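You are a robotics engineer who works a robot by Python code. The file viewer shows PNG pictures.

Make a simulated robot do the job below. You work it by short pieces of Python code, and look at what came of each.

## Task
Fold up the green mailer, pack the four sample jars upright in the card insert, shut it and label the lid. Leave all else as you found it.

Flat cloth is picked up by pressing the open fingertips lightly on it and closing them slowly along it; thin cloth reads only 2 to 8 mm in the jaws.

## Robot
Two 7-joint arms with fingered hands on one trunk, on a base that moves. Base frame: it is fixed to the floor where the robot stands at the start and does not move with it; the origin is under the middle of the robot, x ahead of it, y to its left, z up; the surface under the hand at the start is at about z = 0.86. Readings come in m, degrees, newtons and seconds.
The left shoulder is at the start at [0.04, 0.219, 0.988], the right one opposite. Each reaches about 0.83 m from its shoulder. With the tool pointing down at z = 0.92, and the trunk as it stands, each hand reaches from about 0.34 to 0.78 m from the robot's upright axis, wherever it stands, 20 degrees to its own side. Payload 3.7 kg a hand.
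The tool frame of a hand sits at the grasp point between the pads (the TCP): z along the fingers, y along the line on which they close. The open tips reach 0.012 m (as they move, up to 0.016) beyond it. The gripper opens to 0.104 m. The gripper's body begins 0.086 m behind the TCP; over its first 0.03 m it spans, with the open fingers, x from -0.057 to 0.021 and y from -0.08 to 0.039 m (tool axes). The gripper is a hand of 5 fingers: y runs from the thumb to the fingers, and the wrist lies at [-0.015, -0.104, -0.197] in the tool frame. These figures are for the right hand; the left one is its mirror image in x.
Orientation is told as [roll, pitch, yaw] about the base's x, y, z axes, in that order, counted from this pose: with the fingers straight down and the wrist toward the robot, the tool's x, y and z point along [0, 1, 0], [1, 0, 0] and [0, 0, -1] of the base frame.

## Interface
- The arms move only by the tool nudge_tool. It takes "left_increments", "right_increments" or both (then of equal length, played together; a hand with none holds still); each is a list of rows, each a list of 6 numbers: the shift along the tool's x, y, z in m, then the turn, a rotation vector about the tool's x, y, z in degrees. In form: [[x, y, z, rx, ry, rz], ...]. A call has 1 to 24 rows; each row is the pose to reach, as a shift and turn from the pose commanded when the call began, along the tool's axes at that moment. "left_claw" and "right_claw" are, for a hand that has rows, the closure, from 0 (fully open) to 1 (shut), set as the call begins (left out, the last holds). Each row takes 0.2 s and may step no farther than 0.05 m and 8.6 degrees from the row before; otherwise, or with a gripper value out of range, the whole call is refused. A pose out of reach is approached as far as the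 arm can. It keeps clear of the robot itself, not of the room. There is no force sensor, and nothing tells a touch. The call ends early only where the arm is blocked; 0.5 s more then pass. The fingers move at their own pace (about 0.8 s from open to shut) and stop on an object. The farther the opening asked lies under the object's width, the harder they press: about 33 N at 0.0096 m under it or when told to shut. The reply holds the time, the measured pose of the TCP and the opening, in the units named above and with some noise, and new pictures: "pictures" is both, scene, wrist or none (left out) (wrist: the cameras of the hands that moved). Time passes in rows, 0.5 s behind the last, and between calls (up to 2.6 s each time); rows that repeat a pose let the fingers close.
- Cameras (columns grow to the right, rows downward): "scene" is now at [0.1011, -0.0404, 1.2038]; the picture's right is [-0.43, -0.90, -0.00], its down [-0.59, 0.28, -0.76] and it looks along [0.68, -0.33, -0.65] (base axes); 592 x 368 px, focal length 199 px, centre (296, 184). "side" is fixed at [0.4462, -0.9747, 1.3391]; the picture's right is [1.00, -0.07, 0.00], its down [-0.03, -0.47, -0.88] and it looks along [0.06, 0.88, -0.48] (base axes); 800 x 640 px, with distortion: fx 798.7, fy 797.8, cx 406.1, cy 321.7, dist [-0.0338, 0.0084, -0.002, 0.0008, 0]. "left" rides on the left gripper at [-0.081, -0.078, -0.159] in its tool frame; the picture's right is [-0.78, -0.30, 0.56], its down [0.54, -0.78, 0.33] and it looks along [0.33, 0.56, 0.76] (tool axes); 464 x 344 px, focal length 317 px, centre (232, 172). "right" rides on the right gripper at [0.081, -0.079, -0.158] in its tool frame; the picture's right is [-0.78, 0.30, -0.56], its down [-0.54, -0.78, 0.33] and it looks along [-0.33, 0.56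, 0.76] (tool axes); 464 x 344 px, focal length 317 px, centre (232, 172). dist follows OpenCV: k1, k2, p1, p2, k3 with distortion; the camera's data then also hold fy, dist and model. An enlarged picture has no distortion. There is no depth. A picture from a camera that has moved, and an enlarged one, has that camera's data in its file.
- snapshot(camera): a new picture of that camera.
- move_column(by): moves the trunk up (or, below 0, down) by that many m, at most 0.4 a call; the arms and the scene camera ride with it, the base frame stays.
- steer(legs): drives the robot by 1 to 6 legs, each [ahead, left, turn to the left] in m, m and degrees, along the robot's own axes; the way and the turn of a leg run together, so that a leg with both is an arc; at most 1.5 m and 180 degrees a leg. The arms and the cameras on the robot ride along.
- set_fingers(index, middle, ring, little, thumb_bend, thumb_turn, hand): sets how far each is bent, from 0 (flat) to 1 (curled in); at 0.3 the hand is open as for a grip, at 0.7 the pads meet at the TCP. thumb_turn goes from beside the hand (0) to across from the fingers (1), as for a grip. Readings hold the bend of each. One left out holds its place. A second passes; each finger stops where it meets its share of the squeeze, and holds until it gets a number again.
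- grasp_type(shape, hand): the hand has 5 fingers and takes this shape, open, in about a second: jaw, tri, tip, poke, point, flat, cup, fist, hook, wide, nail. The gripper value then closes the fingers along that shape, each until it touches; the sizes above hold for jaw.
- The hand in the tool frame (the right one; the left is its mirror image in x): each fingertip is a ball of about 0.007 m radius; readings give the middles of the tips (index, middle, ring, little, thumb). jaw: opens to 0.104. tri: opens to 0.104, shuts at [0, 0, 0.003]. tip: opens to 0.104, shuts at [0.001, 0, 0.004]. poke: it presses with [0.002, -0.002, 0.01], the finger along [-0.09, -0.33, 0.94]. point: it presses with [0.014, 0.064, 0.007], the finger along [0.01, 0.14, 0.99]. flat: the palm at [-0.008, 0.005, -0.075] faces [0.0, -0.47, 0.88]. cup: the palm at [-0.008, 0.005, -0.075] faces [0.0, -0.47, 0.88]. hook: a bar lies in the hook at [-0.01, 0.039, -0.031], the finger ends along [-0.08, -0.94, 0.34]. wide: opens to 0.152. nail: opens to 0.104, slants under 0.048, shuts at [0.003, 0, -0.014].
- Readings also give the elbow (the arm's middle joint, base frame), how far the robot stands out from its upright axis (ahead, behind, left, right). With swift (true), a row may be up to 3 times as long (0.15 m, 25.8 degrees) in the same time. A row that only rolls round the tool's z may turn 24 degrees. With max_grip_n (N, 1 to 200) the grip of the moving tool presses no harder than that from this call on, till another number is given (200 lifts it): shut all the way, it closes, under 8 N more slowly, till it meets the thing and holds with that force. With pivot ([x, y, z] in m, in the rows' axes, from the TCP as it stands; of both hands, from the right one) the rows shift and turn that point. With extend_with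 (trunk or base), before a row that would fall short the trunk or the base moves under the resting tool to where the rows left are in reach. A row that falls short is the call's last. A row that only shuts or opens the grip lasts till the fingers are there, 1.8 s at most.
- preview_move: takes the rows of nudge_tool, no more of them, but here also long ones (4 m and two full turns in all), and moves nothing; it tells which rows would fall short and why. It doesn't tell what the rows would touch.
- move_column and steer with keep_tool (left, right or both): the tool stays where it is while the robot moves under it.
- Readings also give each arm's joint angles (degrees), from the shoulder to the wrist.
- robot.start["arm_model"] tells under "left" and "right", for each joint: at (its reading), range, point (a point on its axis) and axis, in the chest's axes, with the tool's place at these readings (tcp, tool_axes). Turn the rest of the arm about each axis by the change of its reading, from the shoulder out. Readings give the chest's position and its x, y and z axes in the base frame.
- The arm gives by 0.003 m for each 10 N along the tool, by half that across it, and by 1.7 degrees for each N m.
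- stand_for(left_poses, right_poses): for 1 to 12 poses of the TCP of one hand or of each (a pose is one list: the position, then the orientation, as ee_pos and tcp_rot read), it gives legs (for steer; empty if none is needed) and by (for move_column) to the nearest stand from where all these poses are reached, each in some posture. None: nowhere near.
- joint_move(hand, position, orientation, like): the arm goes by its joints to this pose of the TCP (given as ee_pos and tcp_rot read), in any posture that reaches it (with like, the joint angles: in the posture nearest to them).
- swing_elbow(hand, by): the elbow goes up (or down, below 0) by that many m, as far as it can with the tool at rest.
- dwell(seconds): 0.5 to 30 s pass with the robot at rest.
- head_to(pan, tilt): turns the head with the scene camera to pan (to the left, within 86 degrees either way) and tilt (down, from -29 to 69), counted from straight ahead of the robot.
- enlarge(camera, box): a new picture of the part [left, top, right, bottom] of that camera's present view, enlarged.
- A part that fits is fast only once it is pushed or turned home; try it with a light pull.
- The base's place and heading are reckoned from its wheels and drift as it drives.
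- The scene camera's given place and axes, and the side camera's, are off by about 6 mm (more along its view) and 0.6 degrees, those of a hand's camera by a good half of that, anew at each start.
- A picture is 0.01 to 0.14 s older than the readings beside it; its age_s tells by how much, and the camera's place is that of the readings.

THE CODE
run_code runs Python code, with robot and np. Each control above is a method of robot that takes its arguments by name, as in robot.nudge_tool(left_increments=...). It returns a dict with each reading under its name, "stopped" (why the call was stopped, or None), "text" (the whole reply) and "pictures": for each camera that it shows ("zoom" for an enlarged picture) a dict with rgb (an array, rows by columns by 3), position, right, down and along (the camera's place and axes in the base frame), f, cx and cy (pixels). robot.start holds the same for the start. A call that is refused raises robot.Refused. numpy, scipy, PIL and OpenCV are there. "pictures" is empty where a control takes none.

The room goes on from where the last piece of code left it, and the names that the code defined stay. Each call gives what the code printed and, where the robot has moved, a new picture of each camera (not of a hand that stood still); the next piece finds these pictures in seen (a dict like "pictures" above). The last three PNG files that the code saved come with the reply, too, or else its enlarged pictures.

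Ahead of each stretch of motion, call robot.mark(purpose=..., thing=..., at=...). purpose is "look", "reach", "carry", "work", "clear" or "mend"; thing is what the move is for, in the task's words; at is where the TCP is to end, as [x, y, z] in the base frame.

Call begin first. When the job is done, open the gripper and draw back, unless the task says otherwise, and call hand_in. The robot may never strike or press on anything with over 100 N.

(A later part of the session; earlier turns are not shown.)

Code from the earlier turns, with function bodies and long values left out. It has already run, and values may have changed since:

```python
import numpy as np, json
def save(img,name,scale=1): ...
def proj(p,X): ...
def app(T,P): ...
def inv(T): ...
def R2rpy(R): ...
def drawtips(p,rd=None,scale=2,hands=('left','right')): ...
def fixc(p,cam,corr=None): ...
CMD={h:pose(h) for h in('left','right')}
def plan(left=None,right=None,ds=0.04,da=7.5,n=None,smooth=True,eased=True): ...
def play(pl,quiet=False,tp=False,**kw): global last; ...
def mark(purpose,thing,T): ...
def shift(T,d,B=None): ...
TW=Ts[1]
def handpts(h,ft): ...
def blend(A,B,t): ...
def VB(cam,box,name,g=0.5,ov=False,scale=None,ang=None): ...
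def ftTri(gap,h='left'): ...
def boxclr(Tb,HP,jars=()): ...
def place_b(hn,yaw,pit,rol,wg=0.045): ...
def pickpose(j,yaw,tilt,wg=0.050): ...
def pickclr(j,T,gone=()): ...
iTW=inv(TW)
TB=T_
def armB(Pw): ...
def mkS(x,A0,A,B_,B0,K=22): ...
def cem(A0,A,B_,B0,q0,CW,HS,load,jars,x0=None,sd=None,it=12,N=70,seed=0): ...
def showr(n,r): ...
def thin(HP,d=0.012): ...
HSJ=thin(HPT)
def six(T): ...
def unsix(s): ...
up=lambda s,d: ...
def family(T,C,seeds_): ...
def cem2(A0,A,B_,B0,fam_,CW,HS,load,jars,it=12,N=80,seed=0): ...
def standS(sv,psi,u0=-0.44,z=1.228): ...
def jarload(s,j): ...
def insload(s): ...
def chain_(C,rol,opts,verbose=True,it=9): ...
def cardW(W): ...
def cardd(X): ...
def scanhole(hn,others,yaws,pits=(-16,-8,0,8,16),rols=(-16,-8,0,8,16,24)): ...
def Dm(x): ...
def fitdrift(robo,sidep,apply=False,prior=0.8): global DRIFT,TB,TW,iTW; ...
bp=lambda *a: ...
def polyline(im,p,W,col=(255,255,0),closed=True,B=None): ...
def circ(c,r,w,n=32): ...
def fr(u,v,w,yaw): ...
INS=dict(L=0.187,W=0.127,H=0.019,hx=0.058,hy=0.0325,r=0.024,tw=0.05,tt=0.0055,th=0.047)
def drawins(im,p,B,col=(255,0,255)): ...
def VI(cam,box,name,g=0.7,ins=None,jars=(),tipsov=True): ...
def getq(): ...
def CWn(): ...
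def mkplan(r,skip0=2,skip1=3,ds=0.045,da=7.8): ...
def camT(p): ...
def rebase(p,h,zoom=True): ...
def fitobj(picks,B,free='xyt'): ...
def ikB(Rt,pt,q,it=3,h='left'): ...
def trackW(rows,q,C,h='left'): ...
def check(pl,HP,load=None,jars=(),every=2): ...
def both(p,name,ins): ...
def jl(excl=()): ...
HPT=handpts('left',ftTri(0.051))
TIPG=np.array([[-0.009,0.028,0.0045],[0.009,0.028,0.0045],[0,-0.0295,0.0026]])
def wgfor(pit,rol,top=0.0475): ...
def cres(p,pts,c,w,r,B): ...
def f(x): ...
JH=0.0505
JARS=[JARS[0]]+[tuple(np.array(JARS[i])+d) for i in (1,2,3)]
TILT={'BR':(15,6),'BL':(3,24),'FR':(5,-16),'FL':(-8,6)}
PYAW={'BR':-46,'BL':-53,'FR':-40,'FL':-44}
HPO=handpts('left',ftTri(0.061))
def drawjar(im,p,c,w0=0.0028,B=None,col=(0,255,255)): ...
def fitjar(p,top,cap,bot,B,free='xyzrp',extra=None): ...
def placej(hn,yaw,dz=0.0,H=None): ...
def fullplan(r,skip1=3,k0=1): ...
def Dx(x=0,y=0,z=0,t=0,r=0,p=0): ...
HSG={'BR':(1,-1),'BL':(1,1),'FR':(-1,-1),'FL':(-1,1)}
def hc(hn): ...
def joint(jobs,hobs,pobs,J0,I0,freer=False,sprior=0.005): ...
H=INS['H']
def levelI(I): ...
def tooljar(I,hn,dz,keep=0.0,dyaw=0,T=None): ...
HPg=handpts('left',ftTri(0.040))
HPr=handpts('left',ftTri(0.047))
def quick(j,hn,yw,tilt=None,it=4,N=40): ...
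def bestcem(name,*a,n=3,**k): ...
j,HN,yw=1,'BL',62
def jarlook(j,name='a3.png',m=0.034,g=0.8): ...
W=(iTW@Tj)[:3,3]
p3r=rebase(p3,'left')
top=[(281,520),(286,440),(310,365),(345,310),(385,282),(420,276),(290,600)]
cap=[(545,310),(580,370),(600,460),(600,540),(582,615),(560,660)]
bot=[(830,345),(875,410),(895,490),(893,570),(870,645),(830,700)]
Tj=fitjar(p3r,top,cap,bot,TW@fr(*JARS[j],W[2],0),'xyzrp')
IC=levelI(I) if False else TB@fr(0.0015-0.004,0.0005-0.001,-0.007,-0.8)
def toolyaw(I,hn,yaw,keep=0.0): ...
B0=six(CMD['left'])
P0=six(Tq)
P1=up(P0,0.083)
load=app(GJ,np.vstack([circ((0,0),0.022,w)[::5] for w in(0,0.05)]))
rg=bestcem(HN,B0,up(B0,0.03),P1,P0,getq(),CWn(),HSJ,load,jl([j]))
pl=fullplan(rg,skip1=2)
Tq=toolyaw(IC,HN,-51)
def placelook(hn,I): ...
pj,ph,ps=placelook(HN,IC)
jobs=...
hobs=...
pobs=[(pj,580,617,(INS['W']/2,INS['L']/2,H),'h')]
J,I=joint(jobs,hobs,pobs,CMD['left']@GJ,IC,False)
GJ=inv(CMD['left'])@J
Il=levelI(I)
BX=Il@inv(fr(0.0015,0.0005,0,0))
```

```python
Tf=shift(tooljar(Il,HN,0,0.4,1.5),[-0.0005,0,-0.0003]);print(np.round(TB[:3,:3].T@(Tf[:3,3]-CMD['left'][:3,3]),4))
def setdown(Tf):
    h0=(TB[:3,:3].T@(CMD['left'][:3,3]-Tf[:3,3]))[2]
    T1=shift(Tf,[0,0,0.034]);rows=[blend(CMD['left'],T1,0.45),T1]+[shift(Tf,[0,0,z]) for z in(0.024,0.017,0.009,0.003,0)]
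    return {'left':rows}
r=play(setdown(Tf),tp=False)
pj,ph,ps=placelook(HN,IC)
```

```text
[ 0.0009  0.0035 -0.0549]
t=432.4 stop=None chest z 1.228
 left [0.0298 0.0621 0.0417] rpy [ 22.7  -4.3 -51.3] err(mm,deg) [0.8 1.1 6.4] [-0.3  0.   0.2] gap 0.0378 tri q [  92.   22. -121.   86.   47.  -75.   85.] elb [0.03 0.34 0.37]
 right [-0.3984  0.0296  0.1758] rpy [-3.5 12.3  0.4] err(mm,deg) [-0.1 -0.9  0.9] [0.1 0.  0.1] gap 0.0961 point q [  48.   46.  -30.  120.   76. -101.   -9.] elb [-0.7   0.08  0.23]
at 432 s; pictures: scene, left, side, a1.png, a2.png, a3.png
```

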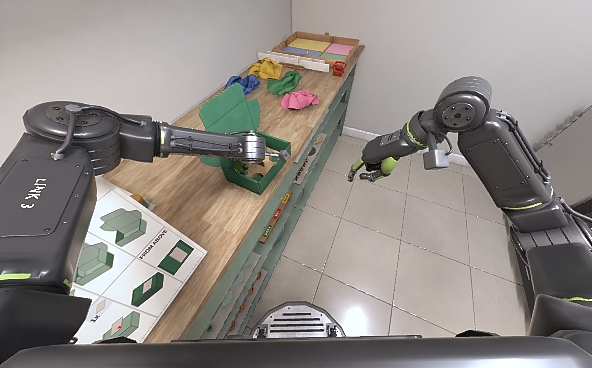

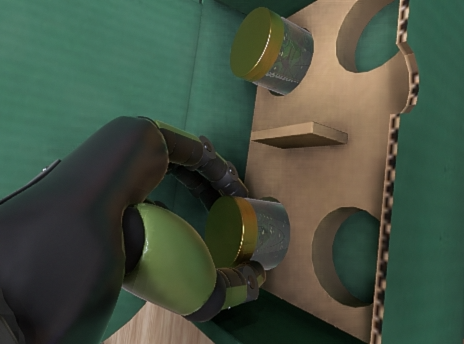

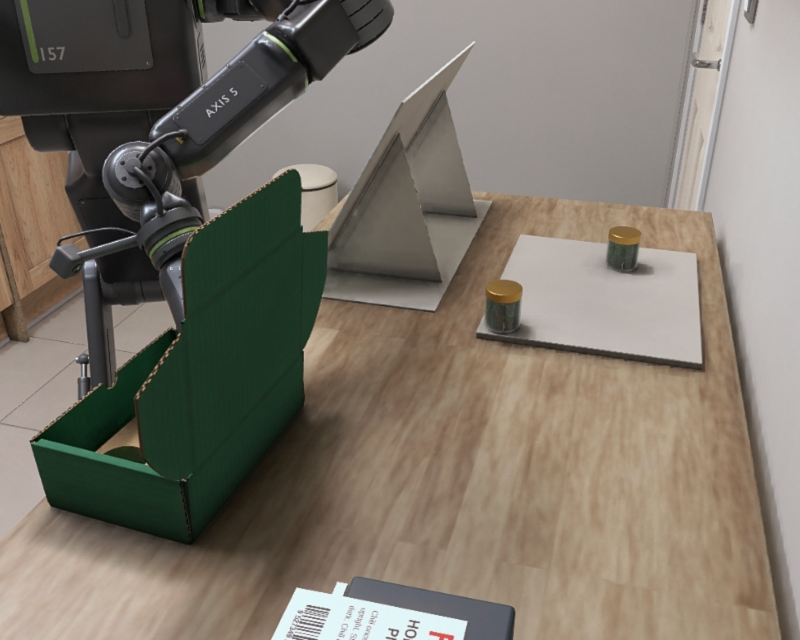

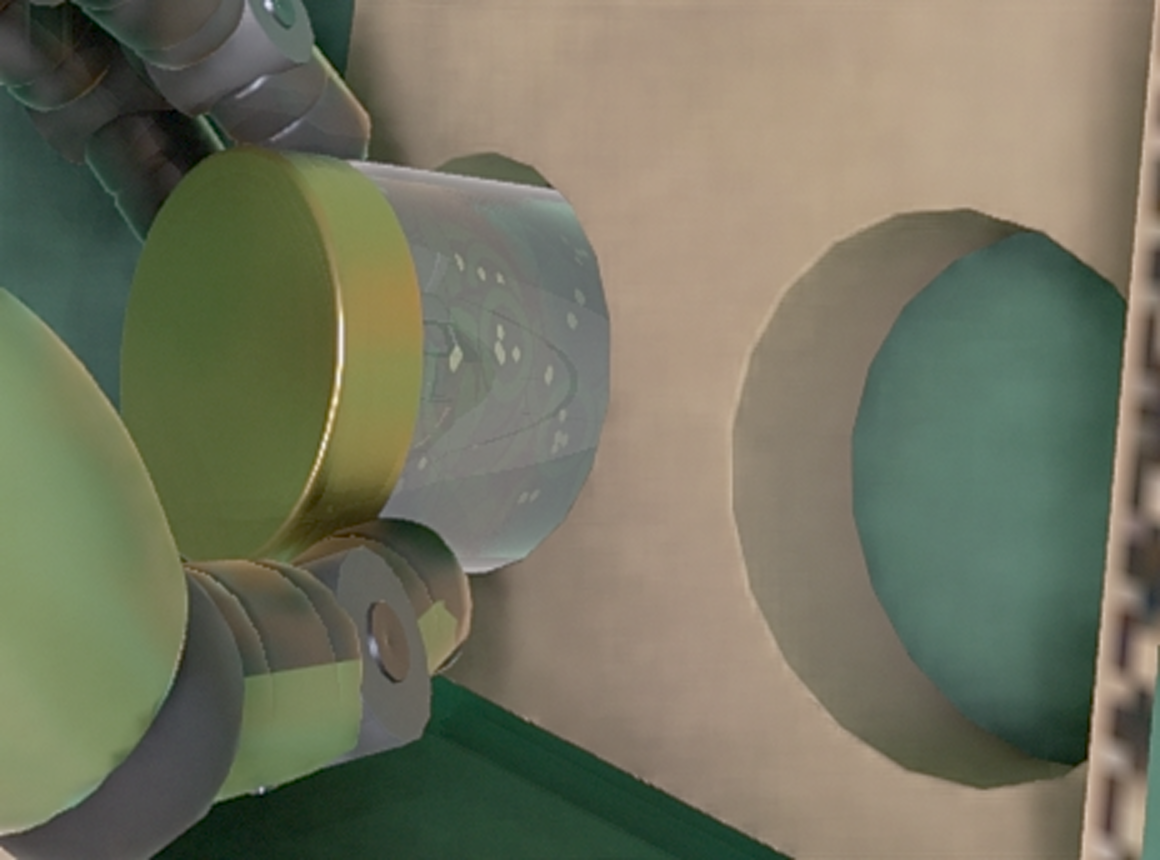

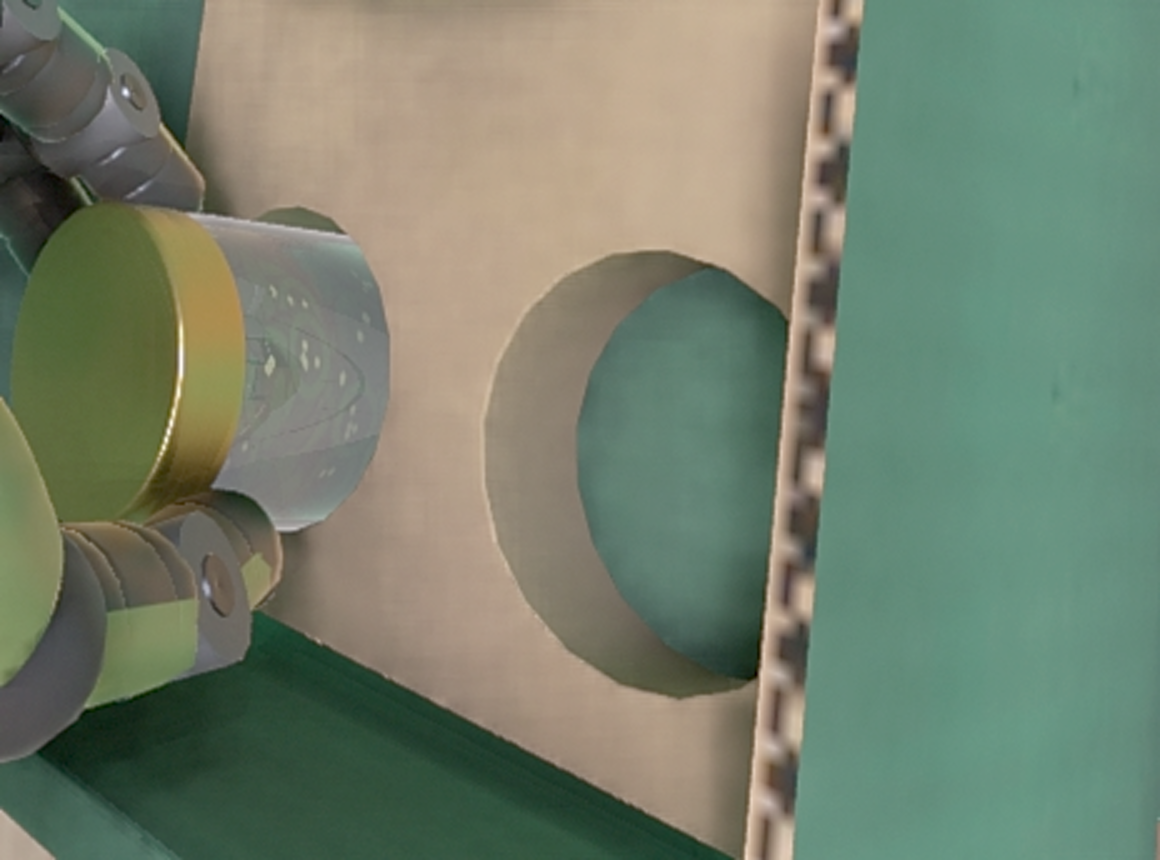

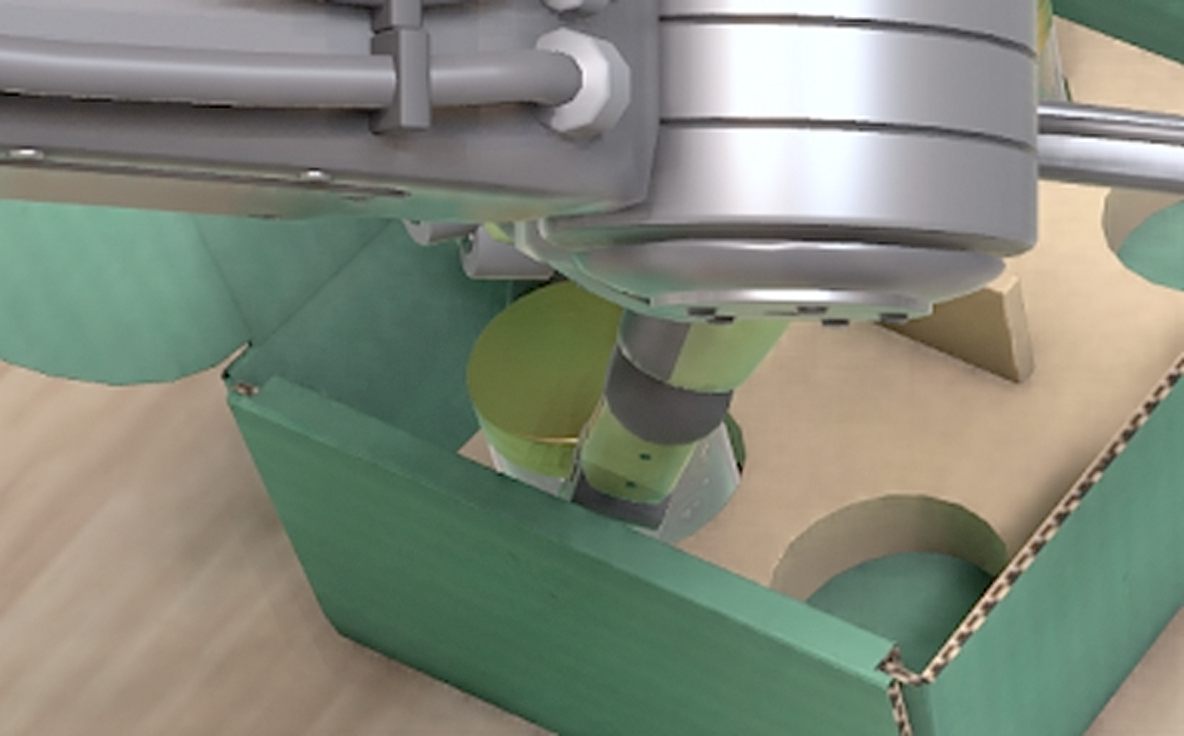

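```python
JARS[1]=None
Cs=CMD['left'].copy();A0=six(Cs)
pl0={'left':[shift(Cs,d) for d in ([0,0,0.0005],[0,0,0.008],[-0.001,0,0.026],[-0.005,-0.001,0.05])]};A=six(pl0['left'][-1])
for t in [(5,-16),(5,-10),(8,-8),(5,-4),(10,0)]:
    wg,lo=wgfor(*t,top=0.046);print(t,max([(round(1e3*boxclr(place_b('FR',y,*t,wg),HPT,['BR'])[0],1),y) for y in range(-56,-24,2)]))
def leg(A0,A,q,j,hn,yw,tilt,py,jars,it=8):
    wg,lo=wgfor(*tilt,top=0.049);Tp=pickpose(j,yw,tilt,wg);B0=six(Tp)
    r=cem(A0,A,up(B0,0.04),B0,q,CWn(),HSJ,None,jars,it=it,N=50);showr('go j%d %d'%(j+1,yw),r)
    P0=six(TB@place_b(hn,py,*tilt,wg-0.010));r2=cem(B0,up(B0,0.03),up(P0,0.083),P0,r['q'],CWn(),HSJ,jarload(B0,j),[k for k in jars if k is not JARS[j]],it=it,N=50);showr(hn,r2)
    return P0,up(P0,0.05),r2['q'],r['cost']+r2['cost']
for nm,a,b in [('1',(2,'FR',72,(5,-10),-40),(0,'FL',-52,(-8,6),-44)),('2',(2,'FL',50,(-8,6),-44),(0,'FR',-82,(5,-10),-40)),('2b',(2,'FL',50,(-8,6),-44),(0,'FR',-60,(5,-10),-40))]:
    P0,P1,q,c1=leg(A0,A,getq(),*a,jl());_,_,_,c2=leg(P0,P1,q,*b,jl([2]));print(nm,c1+c2)
```

```text
(5, -16) (np.float64(5.3), -46)
(5, -10) (np.float64(5.0), -42)
(8, -8) (np.float64(5.5), -42)
(5, -4) (np.float64(4.6), -40)
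(10, 0) (np.float64(3.2), -46)
go j3 72 cost 24.1 rows 20.0 aC 32 aL 61 hC 6/35 mg 13 E 0.0 rate 9 J4 109 J6 75 top 0.23 q [ 101   82 -130   77   62  -87  144]
FR      cost 26.8 rows 23.2 aC 39 aL 65 hC 9/36 mg 16 E 0.0 rate 8 J4 116 J6 54 top 0.31 q [  87   14 -115   68   49  -54  103]
go j1 -52 cost 25.7 rows 16.0 aC 27 aL 65 hC 10/30 mg 25 E 0.0 rate 11 J4 116 J6 48 top 0.26 q [ 101   80 -122   98   62  -48   44]
FL      cost 20.6 rows 14.4 aC 27 aL 84 hC 9/25 mg 25 E 0.0 rate 7 J4 107 J6 48 top 0.27 q [  92   23 -116   85   62  -68   89]
1 97.15532623729209
go j3 50 cost 21.8 rows 18.5 aC 43 aL 61 hC 6/22 mg 16 E 0.0 rate 9 J4 107 J6 75 top 0.24 q [ 104   85 -128   69   72  -79  104]
FL      cost 22.5 rows 19.4 aC 43 aL 84 hC 9/25 mg 15 E 0.0 rate 9 J4 107 J6 67 top 0.22 q [  93   23 -117   85   63  -67   90]
go j1 -82 cost 24.9 rows 14.1 aC 30 aL 84 hC 3/26 mg 27 E 0.0 rate 14 J4 113 J6 32 top 0.26 q [  94   85 -120   83  135  -32  -46]
FR      cost 22.4 rows 15.5 aC 30 aL 65 hC 9/21 mg 27 E 0.0 rate 15 J4 113 J6 32 top 0.24 q [  87   14 -114   68   48  -54  103]
2 91.63640973857825
go j3 50 cost 21.8 rows 18.5 aC 43 aL 61 hC 6/22 mg 16 E 0.0 rate 9 J4 107 J6 75 top 0.24 q [ 104   85 -128   69   72  -79  104]
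FL      cost 22.5 rows 19.4 aC 43 aL 84 hC 9/25 mg 15 E 0.0 rate 9 J4 107 J6 67 top 0.22 q [  93   23 -117   85   63  -67   90]
go j1 -60 cost 36.0 rows 13.8 aC 18 aL 84 hC 3/22 mg 25 E 0.0 rate 16 J4 119 J6 22 top 0.22 q [  96   90 -121   96   85  -22   17]
FR      cost 32.9 rows 18.4 aC 18 aL 65 hC 9/26 mg 26 E 0.0 rate 10 J4 106 J6 22 top 0.35 q [  86   15 -112   68   47  -55  102]
2b 113.18663804740575
at 432 s; pictures: none, as the robot has not moved
```

```python
TILT['FR']=(7,-9);PYAW['FR']=-42
j,HN,yw=2,'FL',48
JARS[2]=(JARS[2][0]+0.0005,JARS[2][1]-0.003)
wg,lo=wgfor(*TILT[HN],top=0.049);Tp=pickpose(j,yw,TILT[HN],wg);B0=six(Tp);print(wg,lo)
rs=[cem(A0,A,up(B0,0.04),B0,getq(),CWn(),HSJ,None,jl(),it=14,N=70,seed=s_) for s_ in range(4)]
for r_ in rs: showr('go',r_)
rg=min(rs,key=lambda r_:r_['cost']+max(0,0.03-r_['hCm'])*250)
CMD['left']=pl0['left'][-1];plg=fullplan(rg,k0=3);CMD['left']=Cs
check({'left':pl0['left']+plg['left']},HPO,None,jl(),every=3);print(len(plg['left']))
print([round(1e3*boxclr(inv(BX)@T,handpts('left',ftTri(0.052)))[0],1) for T in pl0['left']+plg['left'][:5]])
```

```text
0.04450045621101906 0.03819474367412866
go      cost 22.0 rows 18.4 aC 43 aL 61 hC 6/23 mg 16 E 0.0 rate 9 J4 107 J6 75 top 0.23 q [ 104   85 -128   69   71  -78  102]
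go      cost 22.2 rows 18.7 aC 42 aL 61 hC 6/24 mg 21 E 0.0 rate 9 J4 115 J6 75 top 0.22 q [ 101   85 -125   69   71  -79  102]
go      cost 21.3 rows 18.2 aC 43 aL 61 hC 6/27 mg 17 E 0.0 rate 9 J4 112 J6 75 top 0.23 q [ 103   85 -127   69   71  -78  102]
go      cost 22.1 rows 18.5 aC 43 aL 61 hC 6/30 mg 16 E 0.0 rate 9 J4 114 J6 75 top 0.19 q [ 104   85 -128   69   71  -78  102]
[ -0.026   0.017   0.036 -55.977   4.081  22.92 ] [  91   21 -121   85   46  -75   85] [ 60  62 222   6  26 284 999 999 999] e0
[ -0.031   0.016   0.085 -55.977   4.081  22.92 ] [  97   23 -119   89   51  -78   82] [ 82 106 239   9  28 298 999 999 999] e0
[ -0.067   0.096   0.147 -42.78    2.427  20.592] [ 107   26 -117  107   63  -94   98] [122 163 184  56  21 281 999 999 999] e0
[ -0.      0.179   0.183 -20.232  -0.966  15.824] [ 116   42 -120  114   75  -98  108] [130 148  91  40  17 195 999 999 999] e0
[ 0.119  0.241  0.19  -0.468 -3.656 12.05 ] [ 120   61 -123  107   72  -99  102] [ 63 159  53 100  16 121 999 999 999] e0
[ 0.227  0.32   0.181 18.862 -5.738  9.141] [ 121   74 -124   94   68  -99   97] [ 80 235 103 215  16 119 999 999 999] e0
[ 0.308  0.423  0.15  38.371 -7.363  6.883] [ 120   84 -125   80   65  -96   96] [ 56 333 164 335  19  79 999 999 999] e0
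[ 0.334  0.482  0.087 48.    -8.     6.   ] [ 112   87 -127   72   68  -86   99] [ 43 369 180 371  20  18 999 999 999] e0
22 rows; min armC,armB,hC,hB,mg,hJ,ldC,ldB,ldJ [ 43  62  48   3  15  18 999 999 999]
18
[np.float64(6.6), np.float64(6.6), np.float64(8.3), np.float64(16.7), np.float64(24.3), np.float64(45.9), np.float64(58.9), np.float64(54.0), np.float64(42.5)]
at 432 s; pictures: none, as the robot has not moved
```

```python
mark('clear','sample jar',pl0['left'][-1])
r=play(pl0,left_claw=0.51,quiet=True)
mark('reach','sample jar',Tp)
r=play(plg,left_claw=0.40)
p3r=jarlook(j)
p1=VB('scene',[222,130,296,196],'a1.png',0.7)
```

```text
t=439.4 stop=None chest z 1.223
 left [0.352  0.554  0.0919] rpy [ 6.3  8.3 52.6] err(mm,deg) [1.3 1.4 4.4] [-0.1  0.4  0.1] gap 0.0607 tri q [ 106.   88. -118.   72.   66.  -88.   98.] elb [0.09 0.68 0.36]
 right [-0.397   0.0304  0.1774] rpy [-3.6 12.3  0.4] err(mm,deg) [ 1.4 -0.1  2.5] [-0.   0.   0.1] gap 0.0961 point q [  49.   46.  -30.  119.   77. -101.   -9.] elb [-0.69  0.08  0.22]
at 439 s; pictures: scene, left, side, a3.png, a1.png
```

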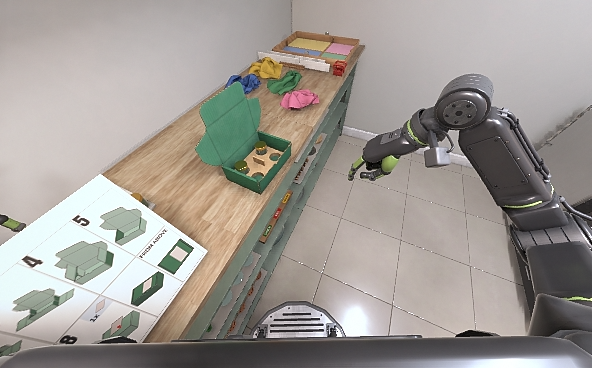

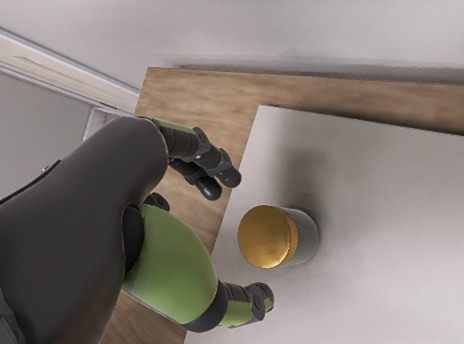

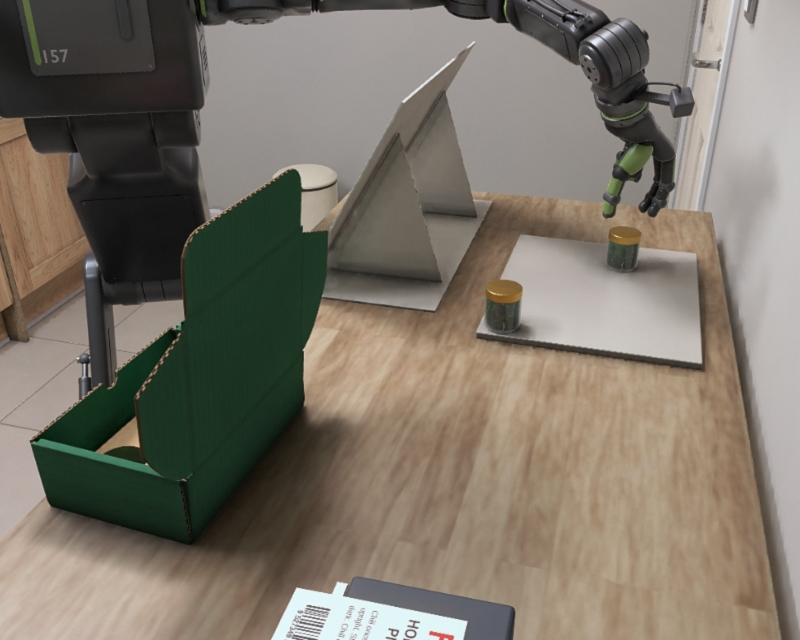

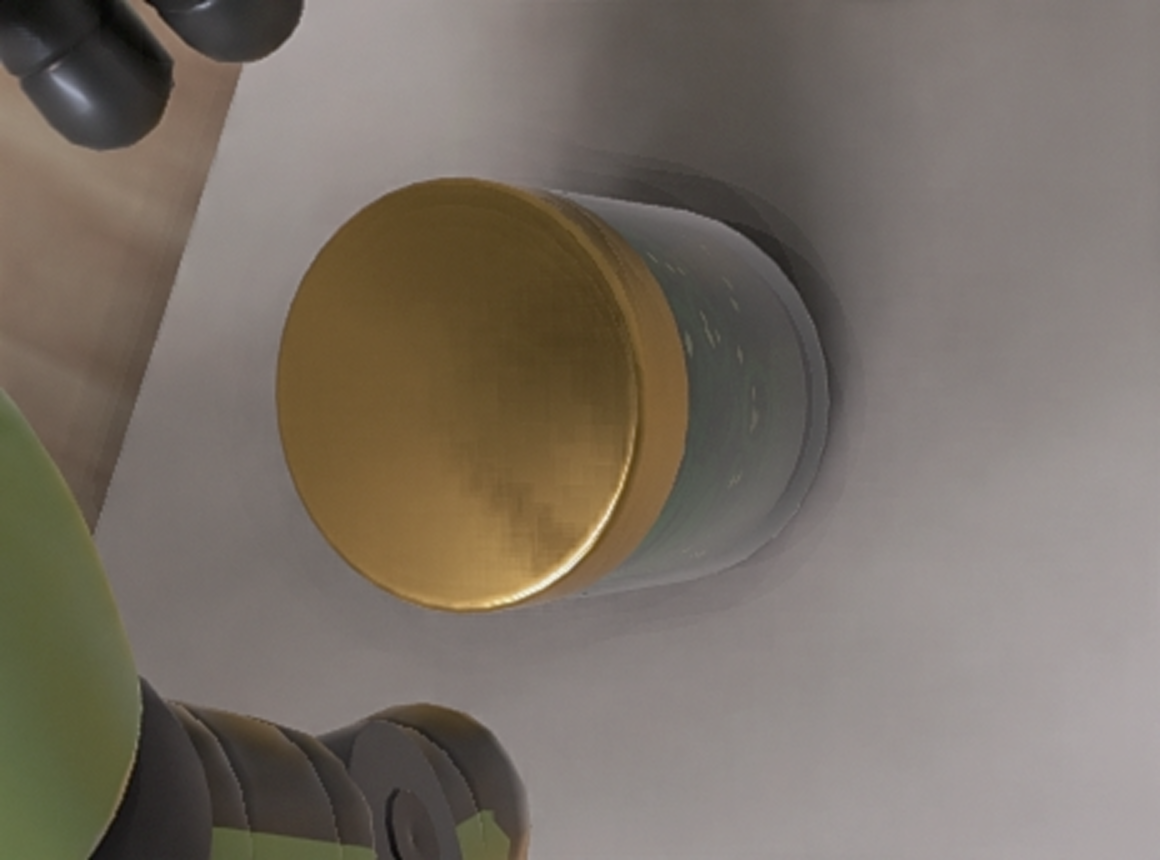

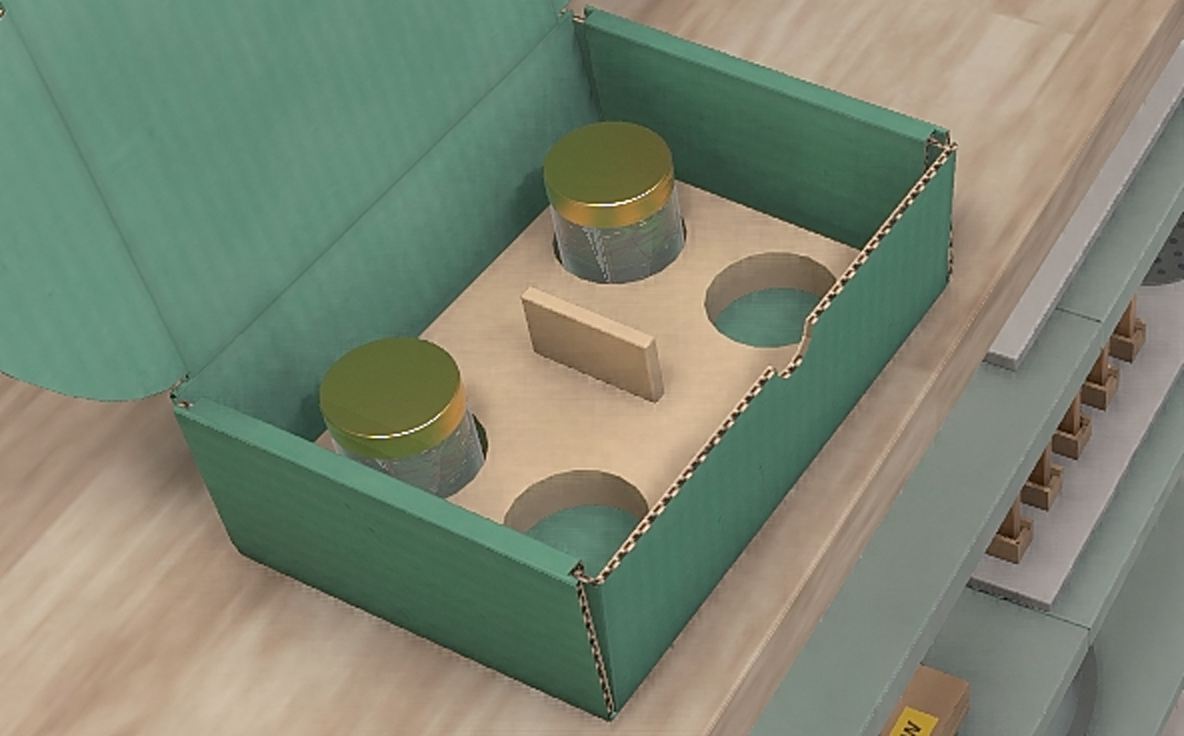

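```python
top=[(276,385),(287,318),(315,260),(360,212),(410,185),(460,177),(285,455),(320,530),(380,587),(440,610)];cap=[(640,258),(672,315),(688,385),(683,455),(660,518),(620,565),(570,593)];bot=[(735,228),(785,275),(817,335),(829,400),(818,465),(790,522),(745,560)]
Tj=fitjar(p3r,top,cap,bot,TW@fr(*JARS[j],0.002,0),'xyz');W=(iTW@Tj)[:3,3];print(np.round(W,4),JARS[j])
JARS[j]=tuple(W[:2])
wg,lo=wgfor(*TILT[HN],top=W[2]+JH-0.005);Tp=pickpose(j,yw,TILT[HN],wg);print(wg,lo,pickclr(j,Tp))
pl=plan(left=[shift(Tp,[0,0,0.022]),Tp],ds=0.016);check(pl,HPO,None,jl([j]),every=9)
```

```text
{'x': -0.0019, 'y': 0.0002, 'z': -0.0004} rms 0.17
[0.3312 0.4819 0.0016] (np.float64(0.3331), np.float64(0.4817))
0.042627774790263084 0.036322062253372686 (np.float64(0.0832894295965962), 'wall')
[ 0.333  0.482  0.082 48.    -8.     6.   ] [ 104   88 -118   73   67  -87  100] [ 35 367 178 369  28 193 999 999 999] e0
[ 0.332  0.482  0.046 48.    -8.     6.   ] [  99   86 -120   71   69  -80  103] [ 33 358 176 360  27 187 999 999 999] e0
5 rows; min armC,armB,hC,hB,mg,hJ,ldC,ldB,ldJ [ 33 358 175 360  27 187 999 999 999]
at 439 s; pictures: none, as the robot has not moved
```

```python
r=play(pl,quiet=True)
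r=play({'left':[CMD['left'].copy()]},left_claw=0.67,max_grip_n=10,tp=False)
p3=VB('left',[170,150,340,290],'a3.png',0.8);p3r=rebase(p3,'left')
im=np.ascontiguousarray(drawtips(p3,scale=2.5));drawjar(im,p3r,JARS[j],W[2],B=TW);save(im,'a3.png')
p2=VI('side',[560,180,690,285],'a2.png',0.8)
```

```text
t=442.4 stop=None chest z 1.223
 left [0.3504 0.5551 0.0489] rpy [ 6.3  8.2 52.6] err(mm,deg) [1.7 2.4 3.3] [0.  0.4 0.1] gap 0.0380 tri q [  99.   86. -121.   70.   70.  -81.  102.] elb [0.09 0.67 0.36]
 right [-0.397   0.0306  0.1774] rpy [-3.6 12.3  0.4] err(mm,deg) [1.4 0.1 2.5] [-0.   0.   0.1] gap 0.0961 point q [  49.   46.  -30.  119.   77. -101.   -9.] elb [-0.69  0.08  0.22]
at 442 s; pictures: scene, left, side, a3.png, a2.png
```

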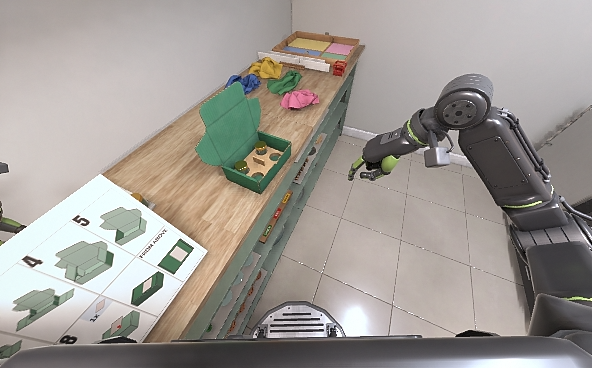

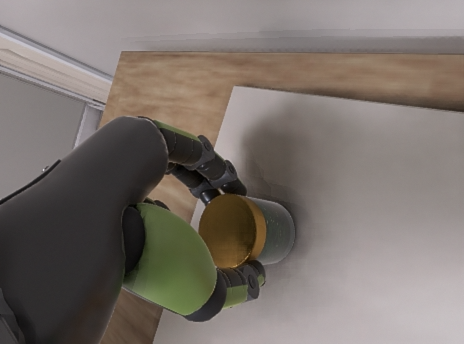

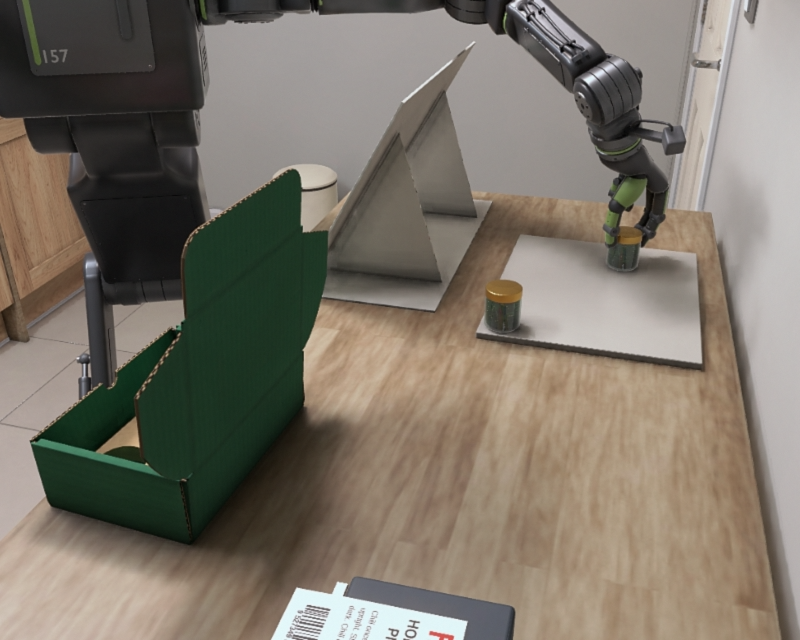

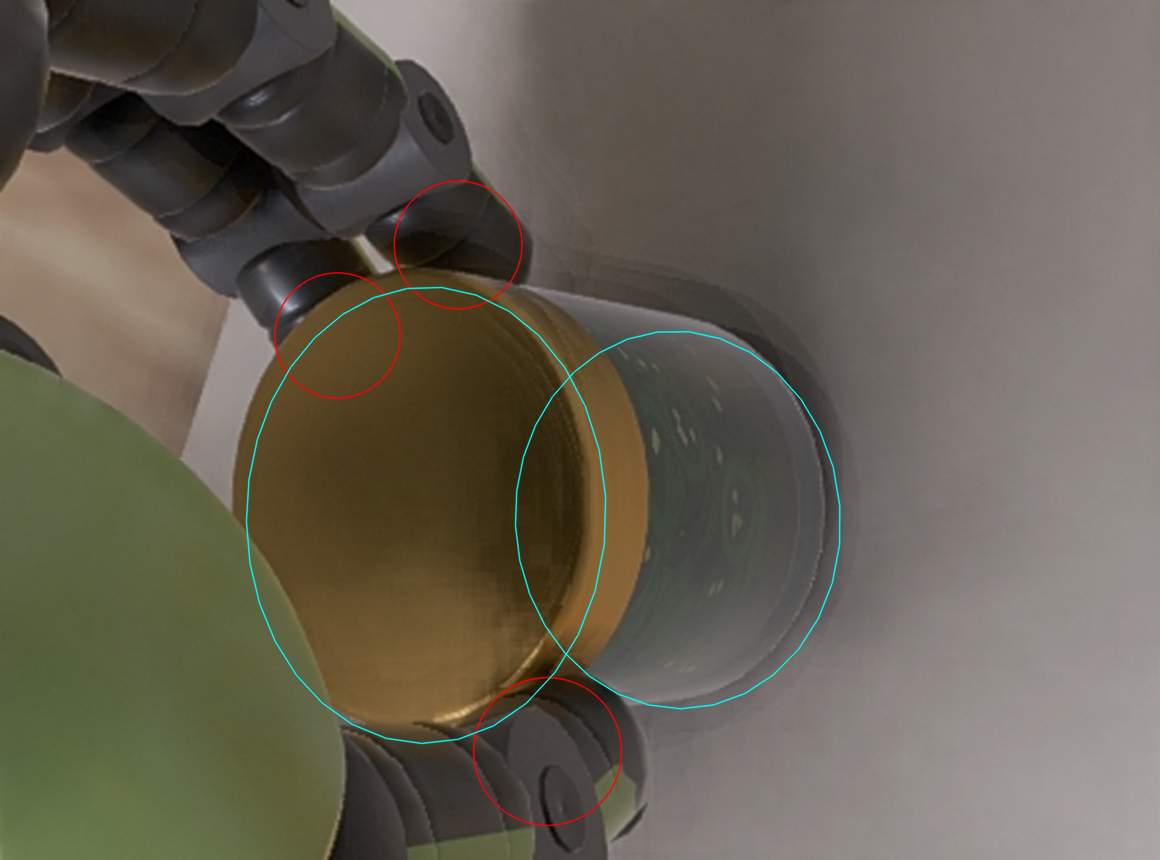

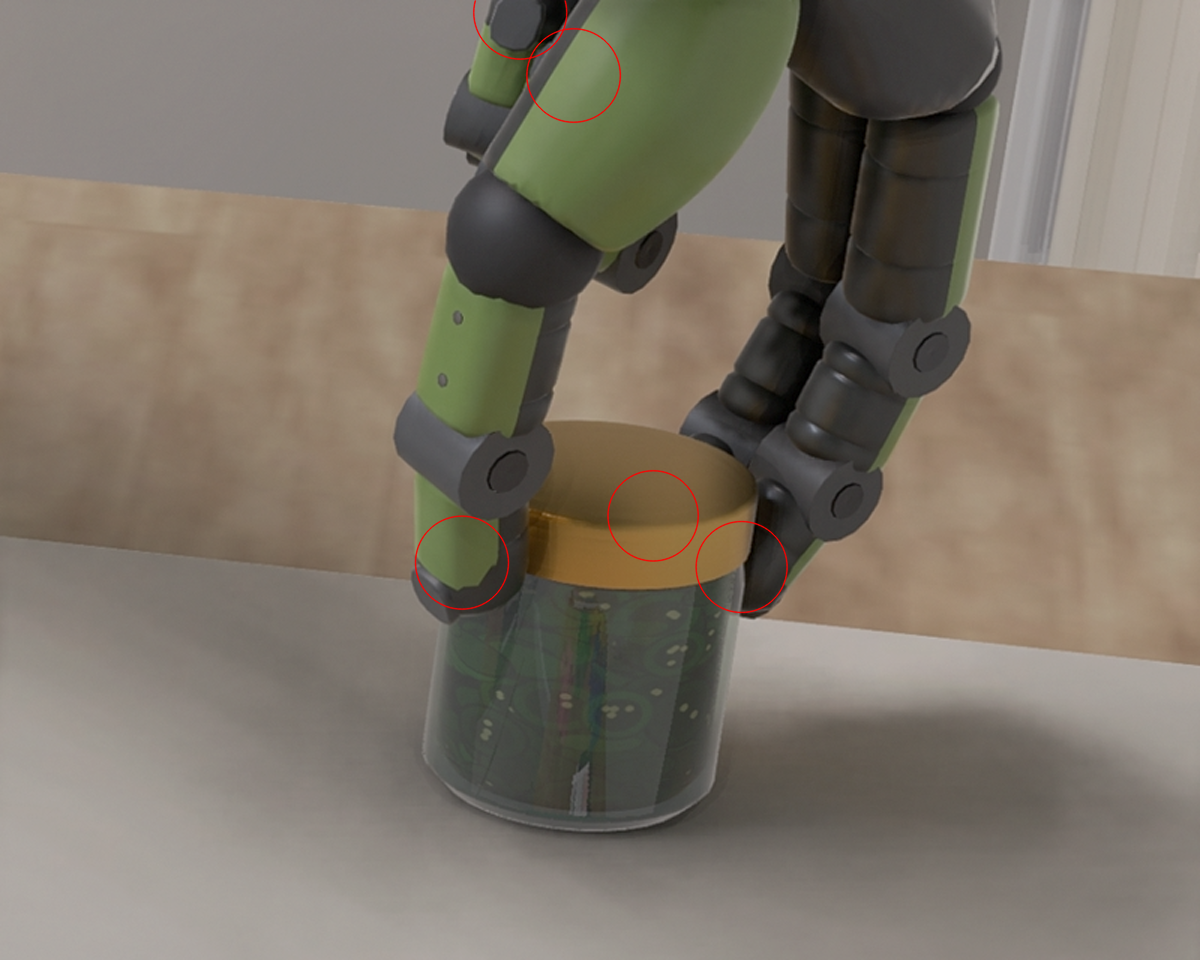

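```python
top=[(233,490),(242,420),(268,357),(310,308),(360,278),(415,266),(470,273)];cap=[(565,318),(610,368),(640,430),(650,500),(642,570),(615,635),(590,668)];bot=[(745,342),(790,390),(818,450),(825,520),(810,590),(775,650),(725,688),(670,701)]
Tj=fitjar(p3r,top,cap,bot,TW@fr(*JARS[j],W[2],0),'xyzrp');GJ=inv(CMD['left'])@Tj
IC=TB@fr(0.0015-0.003,0.0005+0.002,-0.008,-1.0);BX=IC@inv(fr(0.0015,0.0005,0,0))
for y_ in(-36,-40,-44,-48,-52):
    T=toolyaw(IC,HN,y_);c=boxclr(inv(BX)@T,handpts('left',ftTri(0.05)),['BR','BL']);print(y_,np.round(six(T),3),round(1e3*c[0],1),c[1:])
Tq=toolyaw(IC,HN,-45);B0=six(CMD['left']);P0=six(Tq);P1=up(P0,0.088)
load=app(GJ,np.vstack([circ((0,0),0.022,w)[::5] for w in(0,0.05)]))
rs=[cem(B0,up(B0,0.03),P1,P0,getq(),CWn(),HSJ,load,jl([j]),it=14,N=70,seed=s_) for s_ in range(4)]
for r_ in rs: showr(HN,r_)
rg=min(rs,key=lambda r_:r_['cost']+max(0,0.03-r_['hCm'])*250)
pl=fullplan(rg,skip1=2);check(pl,HPT,load,jl([j]),every=3)
```

```text
{'x': 0.0012, 'y': -0.0002, 'z': 0.0041, 'r': -0.1519, 'p': 0.3177} rms 0.24
-36 [ -0.087   0.023   0.032 -40.508  -7.674   5.864] 0.3 ('BL', np.str_('middle2'))
-40 [ -0.087   0.023   0.032 -44.508  -7.674   5.864] 3.1 ('BL', np.str_('middle2'))
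-44 [ -0.087   0.023   0.032 -48.508  -7.674   5.864] 5.9 ('BL', np.str_('middle2'))
-48 [ -0.087   0.023   0.032 -52.508  -7.674   5.864] 7.2 ('iwL', np.str_('thumb2'))
-52 [ -0.087   0.023   0.032 -56.508  -7.674   5.864] 5.4 ('iwL', np.str_('thumb2'))
FL      cost 21.9 rows 18.7 aC 36 aL 78 hC 11/33 mg 16 E 0.0 rate 9 J4 112 J6 69 top 0.19 q [  92   24 -115   87   61  -69   89]
FL      cost 22.2 rows 19.1 aC 36 aL 78 hC 11/42 mg 15 E 0.0 rate 9 J4 119 J6 68 top 0.21 q [  92   24 -115   87   61  -68   90]
FL      cost 21.0 rows 17.9 aC 36 aL 78 hC 11/22 mg 16 E 0.0 rate 11 J4 118 J6 70 top 0.18 q [  90   24 -112   87   59  -70   88]
FL      cost 21.9 rows 19.1 aC 36 aL 78 hC 11/26 mg 18 E 0.0 rate 9 J4 111 J6 69 top 0.21 q [  91   24 -114   87   60  -69   89]
[ 0.332  0.482  0.066 48.    -8.     6.   ] [ 102   87 -119   72   68  -84  101] [ 34 362 176 364  28 193 206 458 214] e0
[ 0.296  0.368  0.098 36.846 -7.949  5.979] [ 104   77 -118   78   69  -89  103] [ 48 268 134 271  26  92 180 347 102] e0
[ 0.199  0.283  0.135 21.533 -7.889  5.954] [ 109   71 -117   95   70  -96  108] [ 54 180  65 172  19  65 114 219  38] e0
[ 0.086  0.22   0.171  4.305 -7.83   5.929] [ 114   60 -116  108   75  -99  113] [ 63 141  39  91  16 117  72  99 104] e0
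[ -0.028   0.154   0.189 -16.829  -7.765   5.902] [ 113   44 -111  112   78  -96  112] [115 149 111  36  19 228 126  60 227] e0
[ -0.093   0.07    0.16  -40.115  -7.699   5.875] [ 107   30 -110  102   73  -85   96] [115 146 215  74  30 313 217  52 311] e0
[ -0.087   0.023   0.089 -49.508  -7.674   5.864] [  98   25 -113   90   66  -73   86] [ 77 114 246  20  34 314 256  20 330] e0
19 rows; min armC,armB,hC,hB,mg,hJ,ldC,ldB,ldJ [ 34 114  39  20  16  60  72  19  31]
at 442 s; pictures: none, as the robot has not moved
```

```python
mark('carry','sample jar',Tq)
r=play(pl)
pj,ph,ps=placelook(HN,IC)
```

```text
t=447.4 stop=None chest z 1.226
 left [-0.0312  0.0668  0.0911] rpy [  5.8   7.6 -44.9] err(mm,deg) [1.6 4.9 2. ] [-0.1 -0.   0.1] gap 0.0377 tri q [  97.   27. -112.   92.   65.  -74.   87.] elb [0.05 0.36 0.39]
 right [-0.397   0.0292  0.1767] rpy [-3.5 12.3  0.4] err(mm,deg) [ 1.4 -1.4  1.8] [0.1 0.  0.1] gap 0.0961 point q [  49.   46.  -30.  120.   77. -101.   -9.] elb [-0.7   0.08  0.22]
at 447 s; pictures: scene, left, side, a1.png, a2.png, a3.png
```

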